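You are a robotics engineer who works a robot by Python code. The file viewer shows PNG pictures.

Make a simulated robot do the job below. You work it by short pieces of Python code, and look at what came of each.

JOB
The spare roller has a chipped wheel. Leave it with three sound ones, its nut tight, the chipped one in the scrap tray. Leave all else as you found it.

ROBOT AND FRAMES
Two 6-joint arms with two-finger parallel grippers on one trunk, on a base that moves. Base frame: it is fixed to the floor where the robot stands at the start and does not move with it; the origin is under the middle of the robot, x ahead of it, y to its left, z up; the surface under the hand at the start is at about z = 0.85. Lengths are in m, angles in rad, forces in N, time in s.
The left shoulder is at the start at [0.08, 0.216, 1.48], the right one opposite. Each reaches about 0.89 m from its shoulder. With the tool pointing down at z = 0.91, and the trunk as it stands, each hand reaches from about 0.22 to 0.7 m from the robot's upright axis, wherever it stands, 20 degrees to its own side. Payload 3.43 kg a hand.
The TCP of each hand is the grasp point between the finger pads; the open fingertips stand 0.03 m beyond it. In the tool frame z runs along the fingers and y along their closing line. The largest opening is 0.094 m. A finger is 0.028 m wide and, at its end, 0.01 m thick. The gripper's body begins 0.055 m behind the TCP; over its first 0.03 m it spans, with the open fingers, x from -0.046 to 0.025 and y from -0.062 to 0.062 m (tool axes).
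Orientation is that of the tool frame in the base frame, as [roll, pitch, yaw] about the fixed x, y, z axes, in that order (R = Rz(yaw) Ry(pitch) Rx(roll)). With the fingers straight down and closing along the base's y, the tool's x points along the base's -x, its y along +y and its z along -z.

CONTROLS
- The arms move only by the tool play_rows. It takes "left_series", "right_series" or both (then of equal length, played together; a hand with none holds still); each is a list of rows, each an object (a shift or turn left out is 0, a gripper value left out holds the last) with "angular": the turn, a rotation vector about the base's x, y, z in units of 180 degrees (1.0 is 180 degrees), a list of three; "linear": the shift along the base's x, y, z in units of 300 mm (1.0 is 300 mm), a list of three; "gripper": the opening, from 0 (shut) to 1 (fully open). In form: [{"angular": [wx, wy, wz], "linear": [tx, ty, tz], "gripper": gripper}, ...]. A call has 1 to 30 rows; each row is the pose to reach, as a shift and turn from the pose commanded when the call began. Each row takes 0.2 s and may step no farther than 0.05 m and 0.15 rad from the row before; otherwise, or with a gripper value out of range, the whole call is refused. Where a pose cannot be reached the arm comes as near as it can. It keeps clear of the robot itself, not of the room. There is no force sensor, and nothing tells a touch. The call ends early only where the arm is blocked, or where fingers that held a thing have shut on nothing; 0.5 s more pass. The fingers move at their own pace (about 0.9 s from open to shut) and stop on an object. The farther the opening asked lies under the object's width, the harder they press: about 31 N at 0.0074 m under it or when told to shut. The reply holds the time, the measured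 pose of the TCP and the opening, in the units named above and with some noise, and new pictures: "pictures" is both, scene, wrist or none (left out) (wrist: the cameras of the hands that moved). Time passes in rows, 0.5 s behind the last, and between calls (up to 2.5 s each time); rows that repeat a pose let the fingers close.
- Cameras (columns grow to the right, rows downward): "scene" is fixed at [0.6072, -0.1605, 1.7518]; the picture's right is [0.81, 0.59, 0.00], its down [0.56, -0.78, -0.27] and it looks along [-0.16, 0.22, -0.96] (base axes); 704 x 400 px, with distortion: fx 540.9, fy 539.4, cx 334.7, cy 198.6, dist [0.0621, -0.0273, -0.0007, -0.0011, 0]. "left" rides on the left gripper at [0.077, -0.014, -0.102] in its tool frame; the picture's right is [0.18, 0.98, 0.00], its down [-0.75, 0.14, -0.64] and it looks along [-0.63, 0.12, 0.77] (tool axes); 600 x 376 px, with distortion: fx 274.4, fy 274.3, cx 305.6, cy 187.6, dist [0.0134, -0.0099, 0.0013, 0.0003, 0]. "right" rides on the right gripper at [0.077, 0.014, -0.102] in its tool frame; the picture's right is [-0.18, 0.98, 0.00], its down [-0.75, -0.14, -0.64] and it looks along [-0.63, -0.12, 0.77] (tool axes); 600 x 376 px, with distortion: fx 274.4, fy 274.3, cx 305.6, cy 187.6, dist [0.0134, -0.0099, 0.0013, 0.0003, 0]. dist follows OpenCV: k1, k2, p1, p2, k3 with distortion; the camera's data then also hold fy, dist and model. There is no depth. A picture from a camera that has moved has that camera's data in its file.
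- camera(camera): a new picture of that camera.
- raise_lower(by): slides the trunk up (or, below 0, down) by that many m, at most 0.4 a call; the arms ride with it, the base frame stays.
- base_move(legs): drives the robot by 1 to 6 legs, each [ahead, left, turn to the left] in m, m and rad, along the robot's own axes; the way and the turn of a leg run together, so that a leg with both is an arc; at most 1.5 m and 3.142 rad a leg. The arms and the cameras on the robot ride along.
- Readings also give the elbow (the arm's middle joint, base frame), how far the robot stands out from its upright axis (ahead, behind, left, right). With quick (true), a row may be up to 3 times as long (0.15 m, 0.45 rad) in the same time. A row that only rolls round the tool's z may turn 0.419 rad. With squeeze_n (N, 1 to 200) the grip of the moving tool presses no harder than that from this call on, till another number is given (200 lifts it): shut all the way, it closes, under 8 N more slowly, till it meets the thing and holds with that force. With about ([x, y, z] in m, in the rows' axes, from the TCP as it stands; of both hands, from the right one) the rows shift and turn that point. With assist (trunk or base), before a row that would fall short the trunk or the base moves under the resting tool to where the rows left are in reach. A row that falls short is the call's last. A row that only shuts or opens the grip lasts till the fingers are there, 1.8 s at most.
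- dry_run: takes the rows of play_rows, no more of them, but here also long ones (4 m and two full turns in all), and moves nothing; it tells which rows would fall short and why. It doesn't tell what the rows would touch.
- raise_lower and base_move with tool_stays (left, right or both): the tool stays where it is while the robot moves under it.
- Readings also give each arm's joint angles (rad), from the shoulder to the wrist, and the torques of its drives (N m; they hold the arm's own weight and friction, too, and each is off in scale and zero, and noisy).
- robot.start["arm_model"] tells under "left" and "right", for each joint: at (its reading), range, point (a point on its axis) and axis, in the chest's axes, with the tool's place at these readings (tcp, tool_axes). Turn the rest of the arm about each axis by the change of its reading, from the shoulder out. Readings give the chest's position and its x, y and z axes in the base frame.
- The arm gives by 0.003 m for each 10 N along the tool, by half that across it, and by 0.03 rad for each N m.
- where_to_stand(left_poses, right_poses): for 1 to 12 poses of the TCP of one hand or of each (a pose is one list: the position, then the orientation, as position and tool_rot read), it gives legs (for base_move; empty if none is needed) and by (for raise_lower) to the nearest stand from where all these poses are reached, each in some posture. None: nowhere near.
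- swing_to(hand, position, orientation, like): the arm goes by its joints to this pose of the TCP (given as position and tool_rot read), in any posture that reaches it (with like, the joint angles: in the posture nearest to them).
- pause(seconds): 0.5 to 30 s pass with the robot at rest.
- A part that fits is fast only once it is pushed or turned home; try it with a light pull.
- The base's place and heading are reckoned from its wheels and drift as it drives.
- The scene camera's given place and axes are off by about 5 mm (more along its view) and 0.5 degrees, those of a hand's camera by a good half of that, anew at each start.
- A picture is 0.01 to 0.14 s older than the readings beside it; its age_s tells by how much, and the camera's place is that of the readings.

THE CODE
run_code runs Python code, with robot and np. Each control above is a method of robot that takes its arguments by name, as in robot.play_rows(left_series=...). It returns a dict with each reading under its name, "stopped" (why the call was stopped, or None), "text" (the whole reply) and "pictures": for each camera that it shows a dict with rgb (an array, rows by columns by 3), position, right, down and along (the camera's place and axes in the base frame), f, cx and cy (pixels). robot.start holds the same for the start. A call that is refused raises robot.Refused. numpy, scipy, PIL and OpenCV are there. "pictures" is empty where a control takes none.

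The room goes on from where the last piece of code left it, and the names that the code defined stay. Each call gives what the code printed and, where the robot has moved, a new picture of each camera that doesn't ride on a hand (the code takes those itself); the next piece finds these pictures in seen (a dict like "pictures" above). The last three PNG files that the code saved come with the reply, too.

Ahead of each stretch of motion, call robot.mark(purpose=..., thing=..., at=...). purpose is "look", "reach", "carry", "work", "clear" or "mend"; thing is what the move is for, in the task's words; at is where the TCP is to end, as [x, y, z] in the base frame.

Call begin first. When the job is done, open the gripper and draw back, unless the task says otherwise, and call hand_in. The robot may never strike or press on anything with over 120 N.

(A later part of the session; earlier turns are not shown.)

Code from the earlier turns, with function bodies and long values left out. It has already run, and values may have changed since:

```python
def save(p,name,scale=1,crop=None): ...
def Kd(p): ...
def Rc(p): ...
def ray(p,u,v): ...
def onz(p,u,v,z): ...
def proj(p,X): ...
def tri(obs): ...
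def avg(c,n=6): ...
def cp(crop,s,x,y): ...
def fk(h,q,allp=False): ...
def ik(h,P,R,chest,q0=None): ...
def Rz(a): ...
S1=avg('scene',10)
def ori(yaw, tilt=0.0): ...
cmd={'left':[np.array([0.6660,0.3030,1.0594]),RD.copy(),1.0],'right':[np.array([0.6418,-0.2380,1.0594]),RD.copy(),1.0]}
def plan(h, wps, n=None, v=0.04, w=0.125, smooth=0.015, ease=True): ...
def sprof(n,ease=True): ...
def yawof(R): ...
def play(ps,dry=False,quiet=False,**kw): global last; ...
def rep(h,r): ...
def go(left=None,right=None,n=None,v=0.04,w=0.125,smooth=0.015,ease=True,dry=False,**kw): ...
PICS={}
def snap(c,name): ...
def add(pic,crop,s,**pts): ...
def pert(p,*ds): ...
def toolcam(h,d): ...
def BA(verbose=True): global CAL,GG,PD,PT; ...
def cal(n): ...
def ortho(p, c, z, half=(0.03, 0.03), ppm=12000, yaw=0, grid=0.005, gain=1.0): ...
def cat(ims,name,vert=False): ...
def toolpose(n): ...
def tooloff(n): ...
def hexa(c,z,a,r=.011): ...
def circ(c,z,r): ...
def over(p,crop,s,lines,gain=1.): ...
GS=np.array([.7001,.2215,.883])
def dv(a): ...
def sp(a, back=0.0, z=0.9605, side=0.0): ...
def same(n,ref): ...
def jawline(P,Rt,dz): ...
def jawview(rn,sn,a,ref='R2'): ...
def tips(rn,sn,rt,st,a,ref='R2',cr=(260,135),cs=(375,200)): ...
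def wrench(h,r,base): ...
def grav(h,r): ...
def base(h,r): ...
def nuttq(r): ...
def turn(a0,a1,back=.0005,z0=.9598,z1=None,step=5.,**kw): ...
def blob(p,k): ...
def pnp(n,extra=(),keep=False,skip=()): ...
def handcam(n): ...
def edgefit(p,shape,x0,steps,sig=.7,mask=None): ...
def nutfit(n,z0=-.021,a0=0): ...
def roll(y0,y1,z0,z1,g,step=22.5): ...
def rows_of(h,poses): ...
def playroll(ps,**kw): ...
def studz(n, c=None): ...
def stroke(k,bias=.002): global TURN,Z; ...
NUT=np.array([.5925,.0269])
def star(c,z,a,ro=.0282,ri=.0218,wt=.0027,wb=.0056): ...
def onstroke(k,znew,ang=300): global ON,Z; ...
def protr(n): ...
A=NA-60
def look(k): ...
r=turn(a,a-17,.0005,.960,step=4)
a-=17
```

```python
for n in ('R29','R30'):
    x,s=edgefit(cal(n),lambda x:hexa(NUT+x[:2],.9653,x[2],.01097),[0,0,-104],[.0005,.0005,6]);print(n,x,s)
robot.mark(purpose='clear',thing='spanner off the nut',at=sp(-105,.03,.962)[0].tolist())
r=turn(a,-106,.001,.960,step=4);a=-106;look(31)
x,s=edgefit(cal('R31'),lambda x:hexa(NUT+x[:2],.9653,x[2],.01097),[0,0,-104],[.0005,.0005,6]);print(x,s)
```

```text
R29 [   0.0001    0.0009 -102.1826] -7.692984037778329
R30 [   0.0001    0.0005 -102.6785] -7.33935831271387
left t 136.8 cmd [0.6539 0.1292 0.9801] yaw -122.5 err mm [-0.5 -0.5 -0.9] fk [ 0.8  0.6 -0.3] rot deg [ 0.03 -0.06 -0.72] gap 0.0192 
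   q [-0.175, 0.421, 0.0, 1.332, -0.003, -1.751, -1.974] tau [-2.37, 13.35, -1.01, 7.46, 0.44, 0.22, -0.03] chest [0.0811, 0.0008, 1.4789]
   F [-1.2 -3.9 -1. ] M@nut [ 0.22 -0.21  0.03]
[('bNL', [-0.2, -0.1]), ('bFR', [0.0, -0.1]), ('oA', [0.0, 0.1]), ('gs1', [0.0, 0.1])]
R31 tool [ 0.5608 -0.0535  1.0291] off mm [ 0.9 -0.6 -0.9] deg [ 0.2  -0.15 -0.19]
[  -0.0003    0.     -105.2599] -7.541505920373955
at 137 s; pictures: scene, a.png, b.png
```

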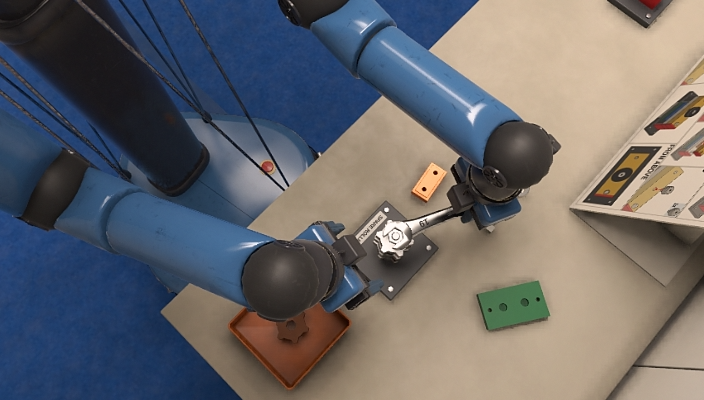

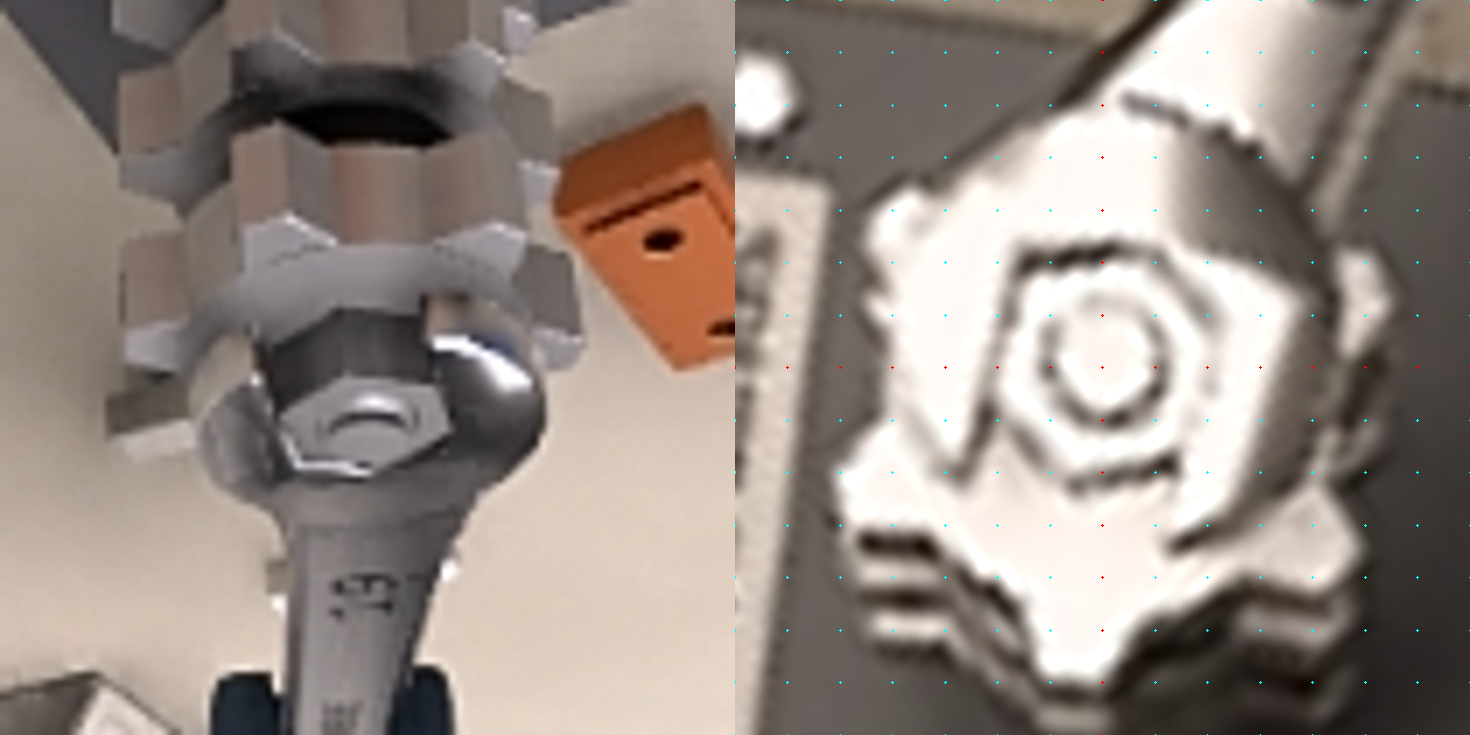

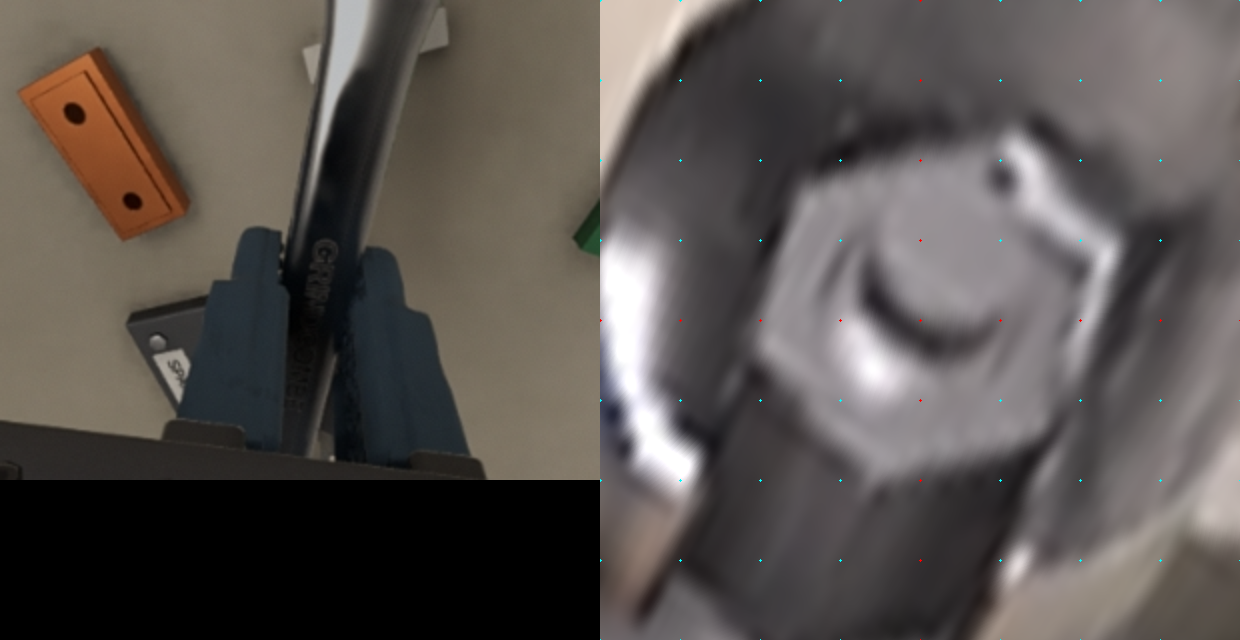

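```python
r=play({'left':[(*sp(a,b,z),0.) for b,z in ((.004,.960),(.010,.960),(.018,.9602),(.028,.961))]});nuttq(r)
w=wrench('left',r,base('left',r));snap('left','L32')
if np.linalg.norm(w[:2])<5 and not r['stopped']:
    robot.mark(purpose='carry',thing='spanner back to its rest',at=GS.tolist())
    fl,n=plan('left',[(sp(a,.05,.963)[0],None,None),(GS+[0,0,.04],ori(-99.5),None),(GS+[0,0,.008],None,None)],v=.025,w=.1)
    r=play({'left':[fl(s) for s in sprof(n)]+[(GS+[0,0,.003],ori(-99.5),0.),(GS+[0,0,.0003],ori(-99.5),0.)]});print(wrench('left',r,base('left',r)))
snap('right','R33');pnp('R33');snap('left','L33');snap('scene','S33')
x,s=edgefit(cal('R33'),lambda x:hexa(NUT+x[:2],.9653,x[2],.01097),[0,0,-104],[.0005,.0005,6]);print(x,s)
cat([over(cal('R2'),(255,55,350,175),8,[]),over(cal('R33'),(260,52,355,172),8,[])],'a.png')
cat([over(PICS[n],(230,0,400,240),3,[]) for n in ('L25','L33')],'b.png')
cat([over(PICS[n],(438,140,558,265),5,[]) for n in ('S0','S33')],'c.png')
```

```text
left t 137.9 cmd [0.6613 0.1551 0.9811] yaw -122.5 err mm [ 0.1  0.5 -1.8] fk [-0.9  0.7 -0.9] rot deg [ 0.13 -0.12 -0.38] gap 0.0192 
   q [-0.122, 0.429, 0.0, 1.318, -0.003, -1.745, -2.021] tau [-1.36, 14.54, -1.31, 7.63, -0.19, 0.23, -0.15] chest [0.0803, 0.0009, 1.4797]
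   F [ 1.8 -2.  -0.4] M@nut [ 0.51  0.31 -0.34]
left t 140.3 cmd [0.7001 0.2215 0.8833] yaw -99.5 err mm [0.1 0.8 0.1] fk [-0.4  1.2 -0.2] rot deg [-0.05  0.04 -0.11] gap 0.0192 
   q [0.012, 0.632, 0.0, 0.665, 0.002, -1.299, -1.751] tau [-0.62, 16.46, -0.92, 7.56, 0.0, 0.01, -0.17] chest [0.0806, 0.0009, 1.4797]
[-2.6397 -0.2541  3.0958 -0.0106 -0.4229  0.0007]
[('bNL', [-0.1, -0.1]), ('bFR', [0.0, -0.1]), ('oA', [0.1, 0.0]), ('oB', [-0.2, 0.1]), ('gs1', [0.1, 0.2]), ('gb1', [-0.0, -0.1])]
R33 tool [ 0.5606 -0.0532  1.0288] off mm [ 0.7 -0.4 -1.2] deg [ 0.24 -0.12 -0.16]
[   0.0005    0.0001 -105.3037] -6.219586092581682
at 140 s; pictures: scene, a.png, b.png, c.png
```

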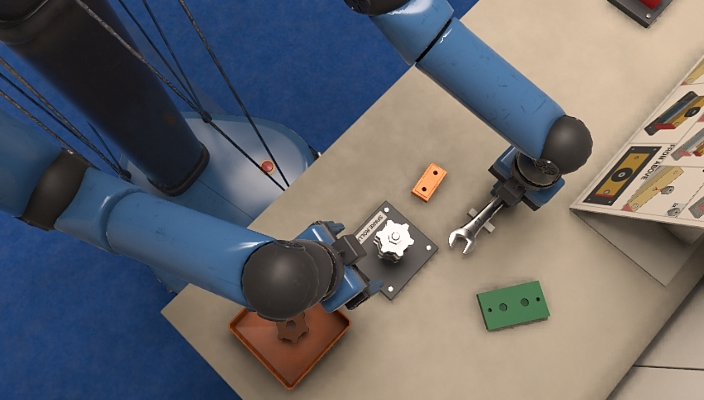

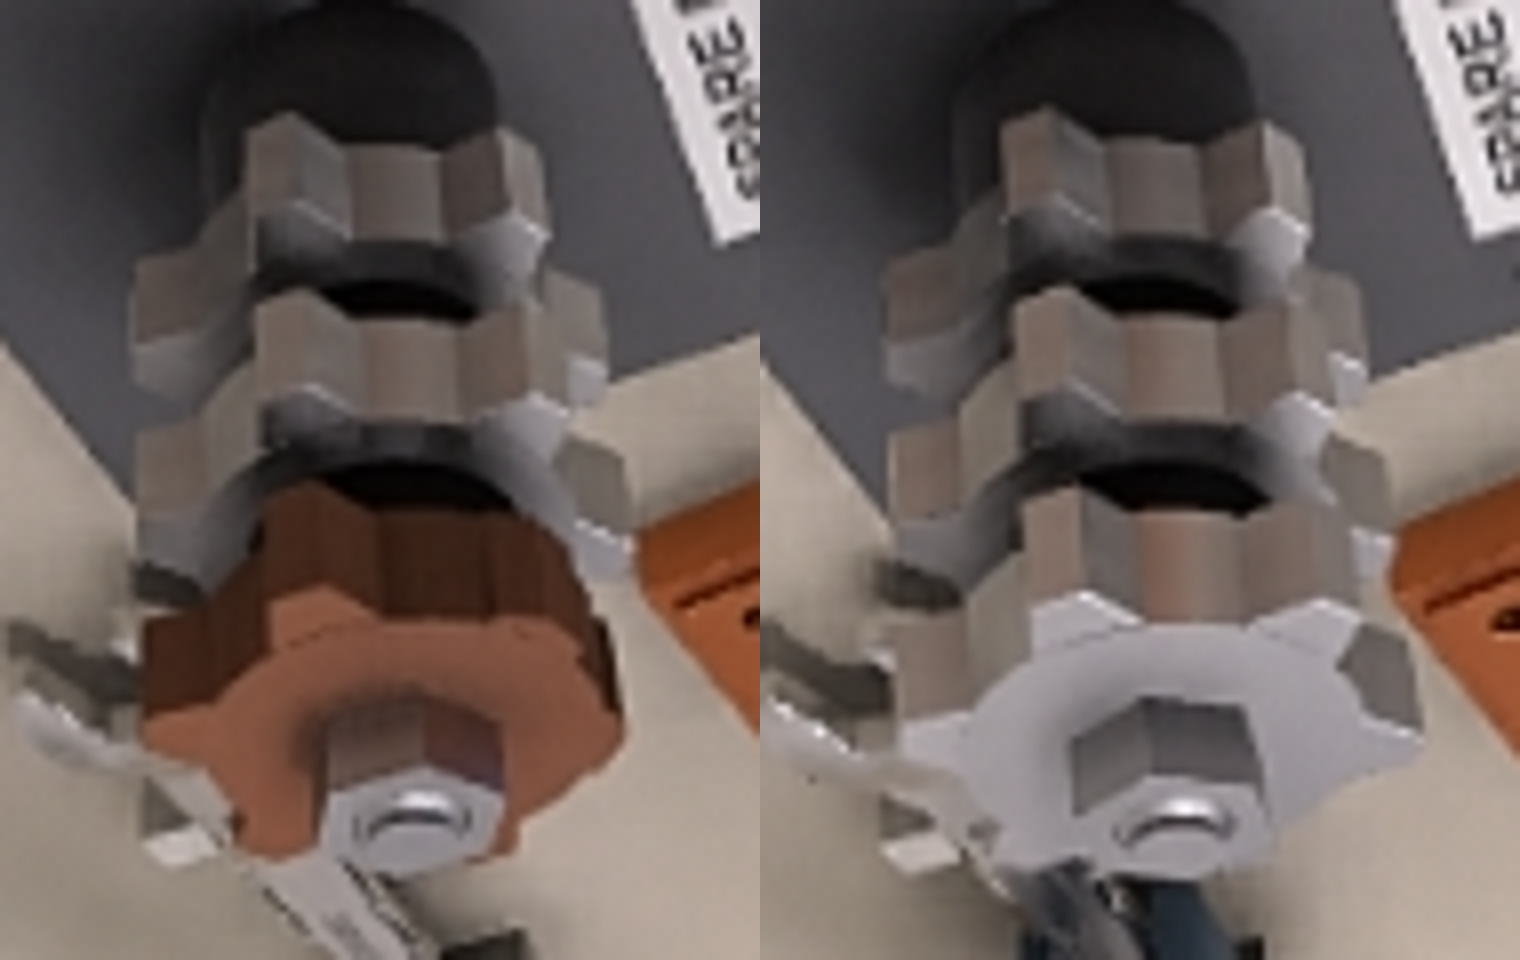

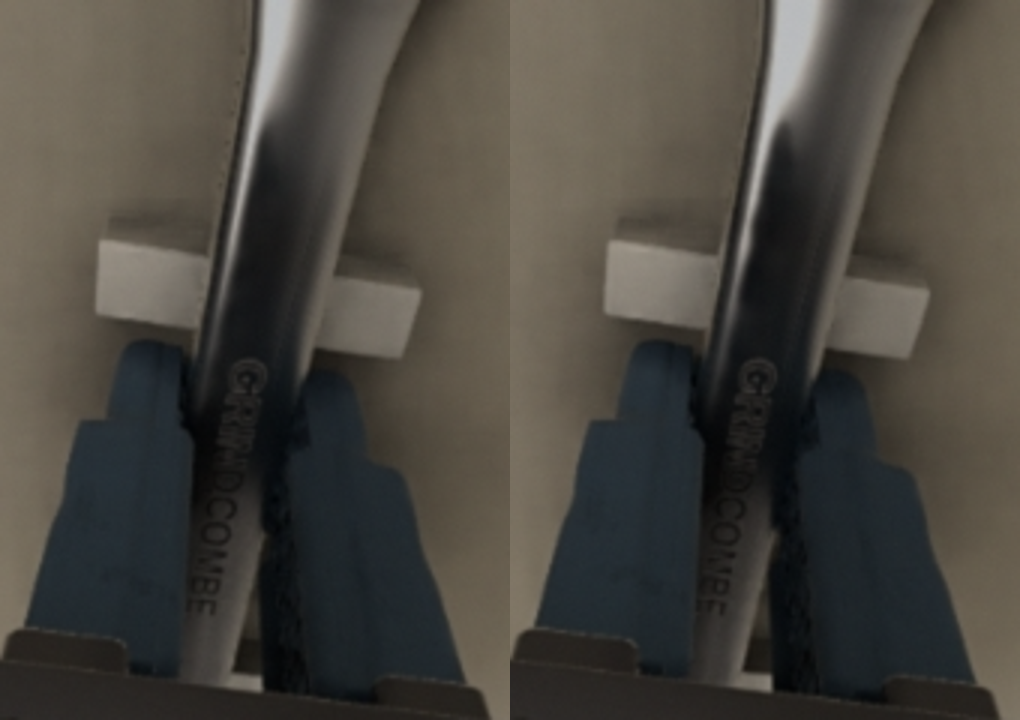

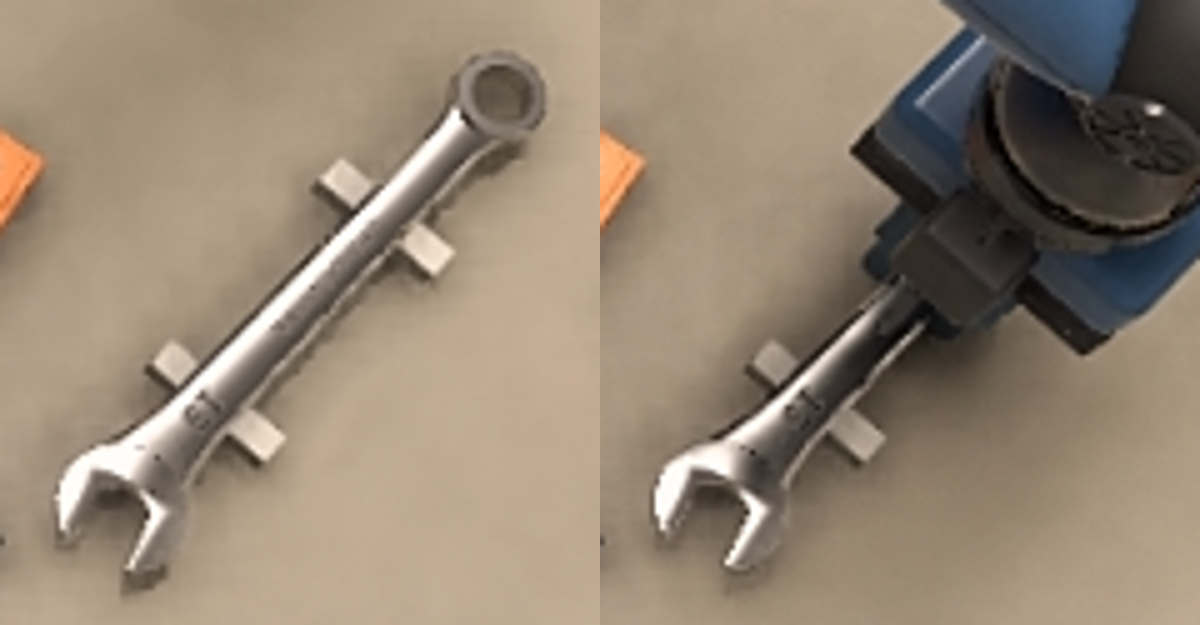

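```python
robot.mark(purpose='clear',thing='spanner on its rest',at=[.66,.28,1.04])
G0=cmd['left'][0].copy()
r=play({'left':[(G0,ori(-99.5),.45)]},quiet=True)
r=go(left=[(G0+[0,0,.05],None,.6),([.66,.28,1.04],None,1.)],right=[([.56,-.17,1.07],ori(55,20),1.)],v=.035)
S=snap('scene','S34')
cat([over(PICS[n],(215,40,590,400),2,[]) for n in ('S1','S34')],'a.png')
cat([over(S,(360,205,430,275),10,[]),over(S,(257,292,327,362),10,[])],'b.png')
```

```text
left t 143.0 cmd [0.66 0.28 1.04] yaw -99.5 err mm [ 0.5 -0.9 -1.3] fk [-1.5 -0.   0.1] rot deg [-0.13 -0.07  0.17] gap 0.094 
   q [0.127, 0.452, 0.0, 1.471, 0.002, -1.922, -1.861] tau [-1.03, 13.38, -1.09, 7.4, -0.16, 0.05, -0.13] chest [0.0801, 0.001, 1.4797]
right t 143.0 cmd [ 0.56 -0.17  1.07] yaw 55.0 err mm [-0.3 -0.3 -1.7] fk [ 0.1  0.7 -1.2] rot deg [-0.02 -0.22  0.14] gap 0.0923 
   q [0.033, 0.096, 0.0, 2.039, 0.309, -1.92, -0.857] tau [0.14, 13.16, 0.38, 9.74, 0.29, 0.37, 0.15] chest [0.0801, 0.001, 1.4797]
Traceback (most recent call last):
  File "code55", line 7, in <module>
    cat([over(PICS[n],(215,40,590,400),2,[]) for n in ('S1','S34')],'a.png')
              ~~~~^^^
KeyError: 'S1'
at 143 s; pictures: scene
```

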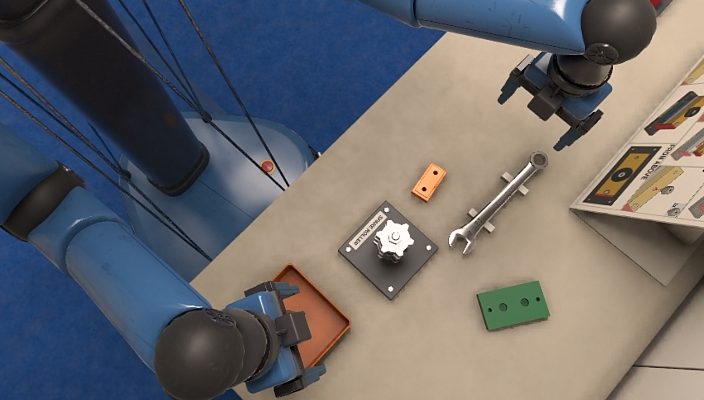

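```python
cat([over(p,(215,40,590,400),2,[]) for p in (S1,S)],'a.png')
save(snap('right','R35'),'b.png',2)
save(S,'c.png',10,(360,205,430,275))
```

```text
at 143 s; pictures: a.png, b.png, c.png
```

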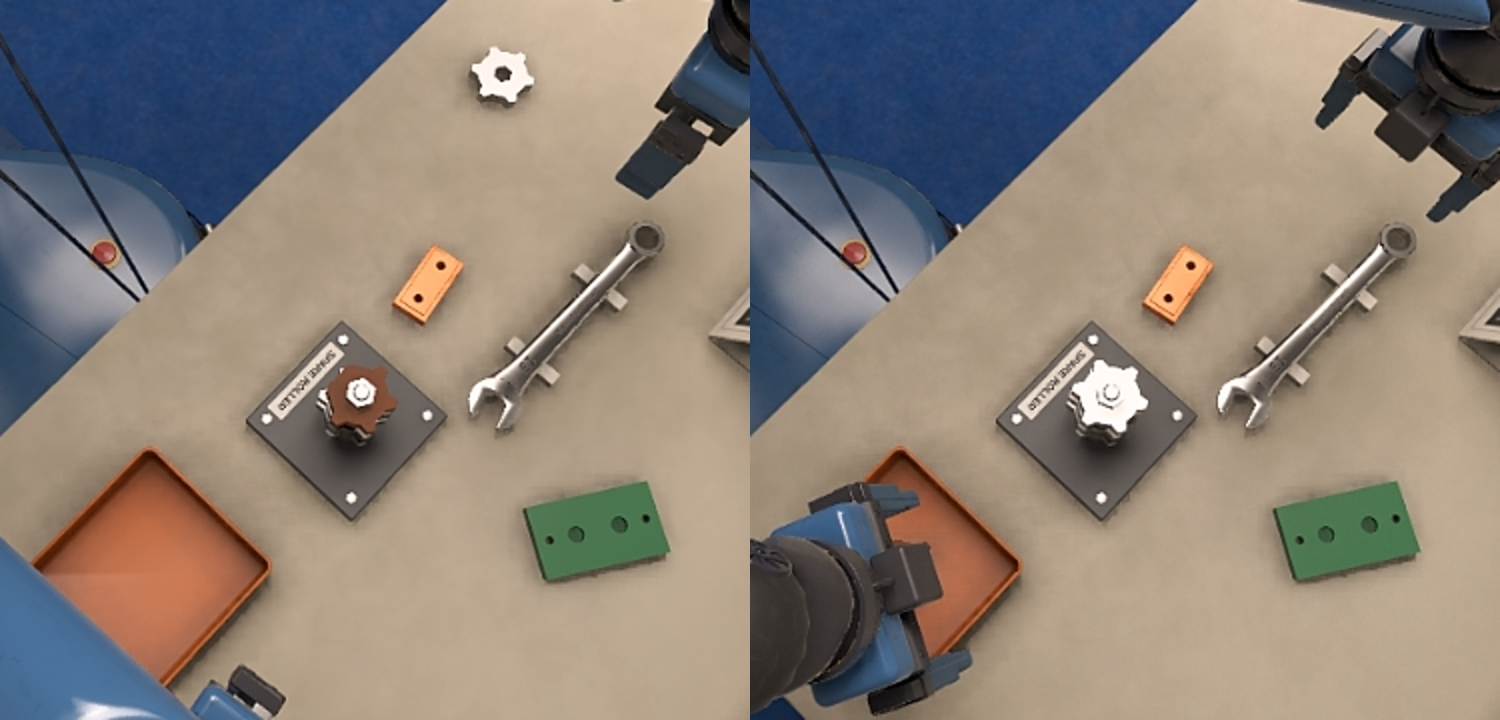

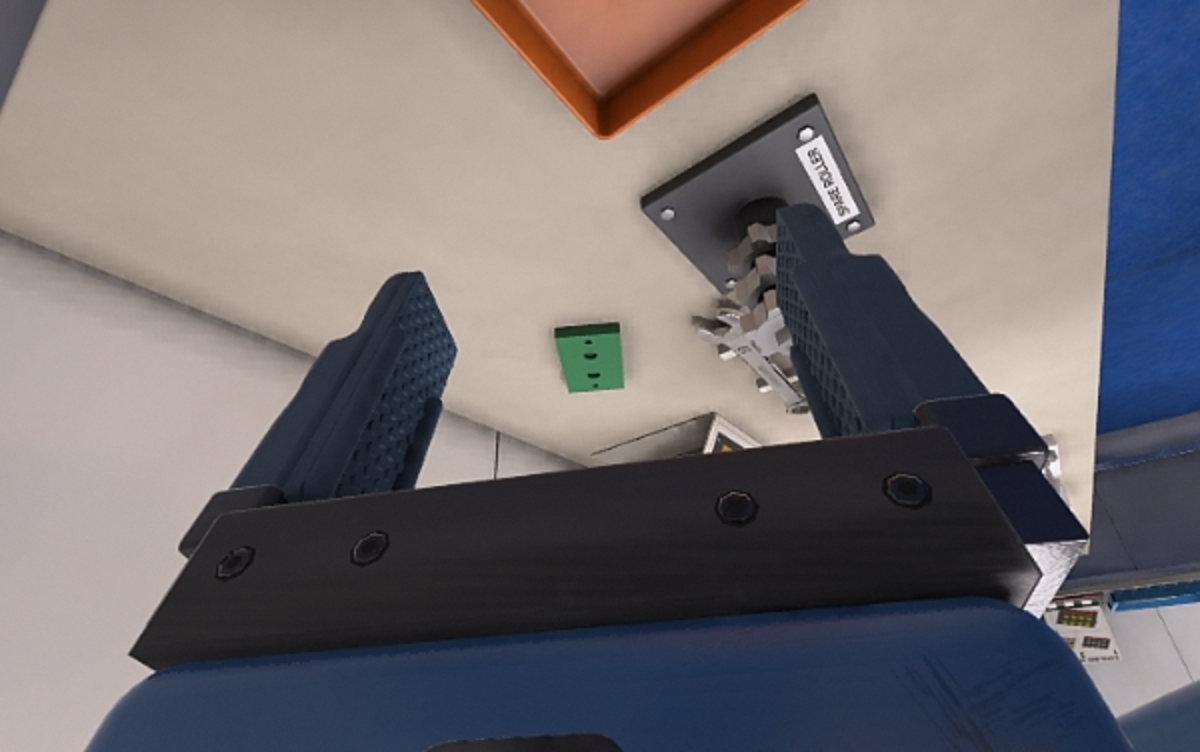

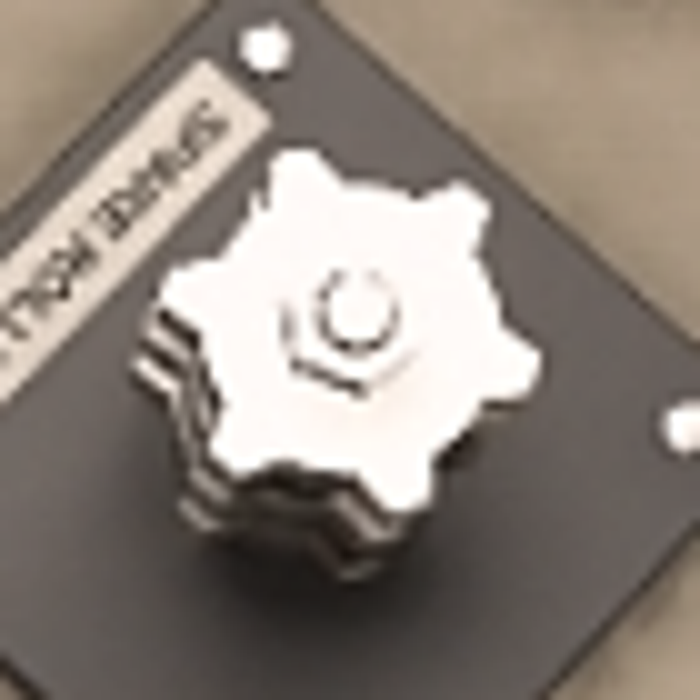

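Request:
hand_in()

```text
Handed in.
```

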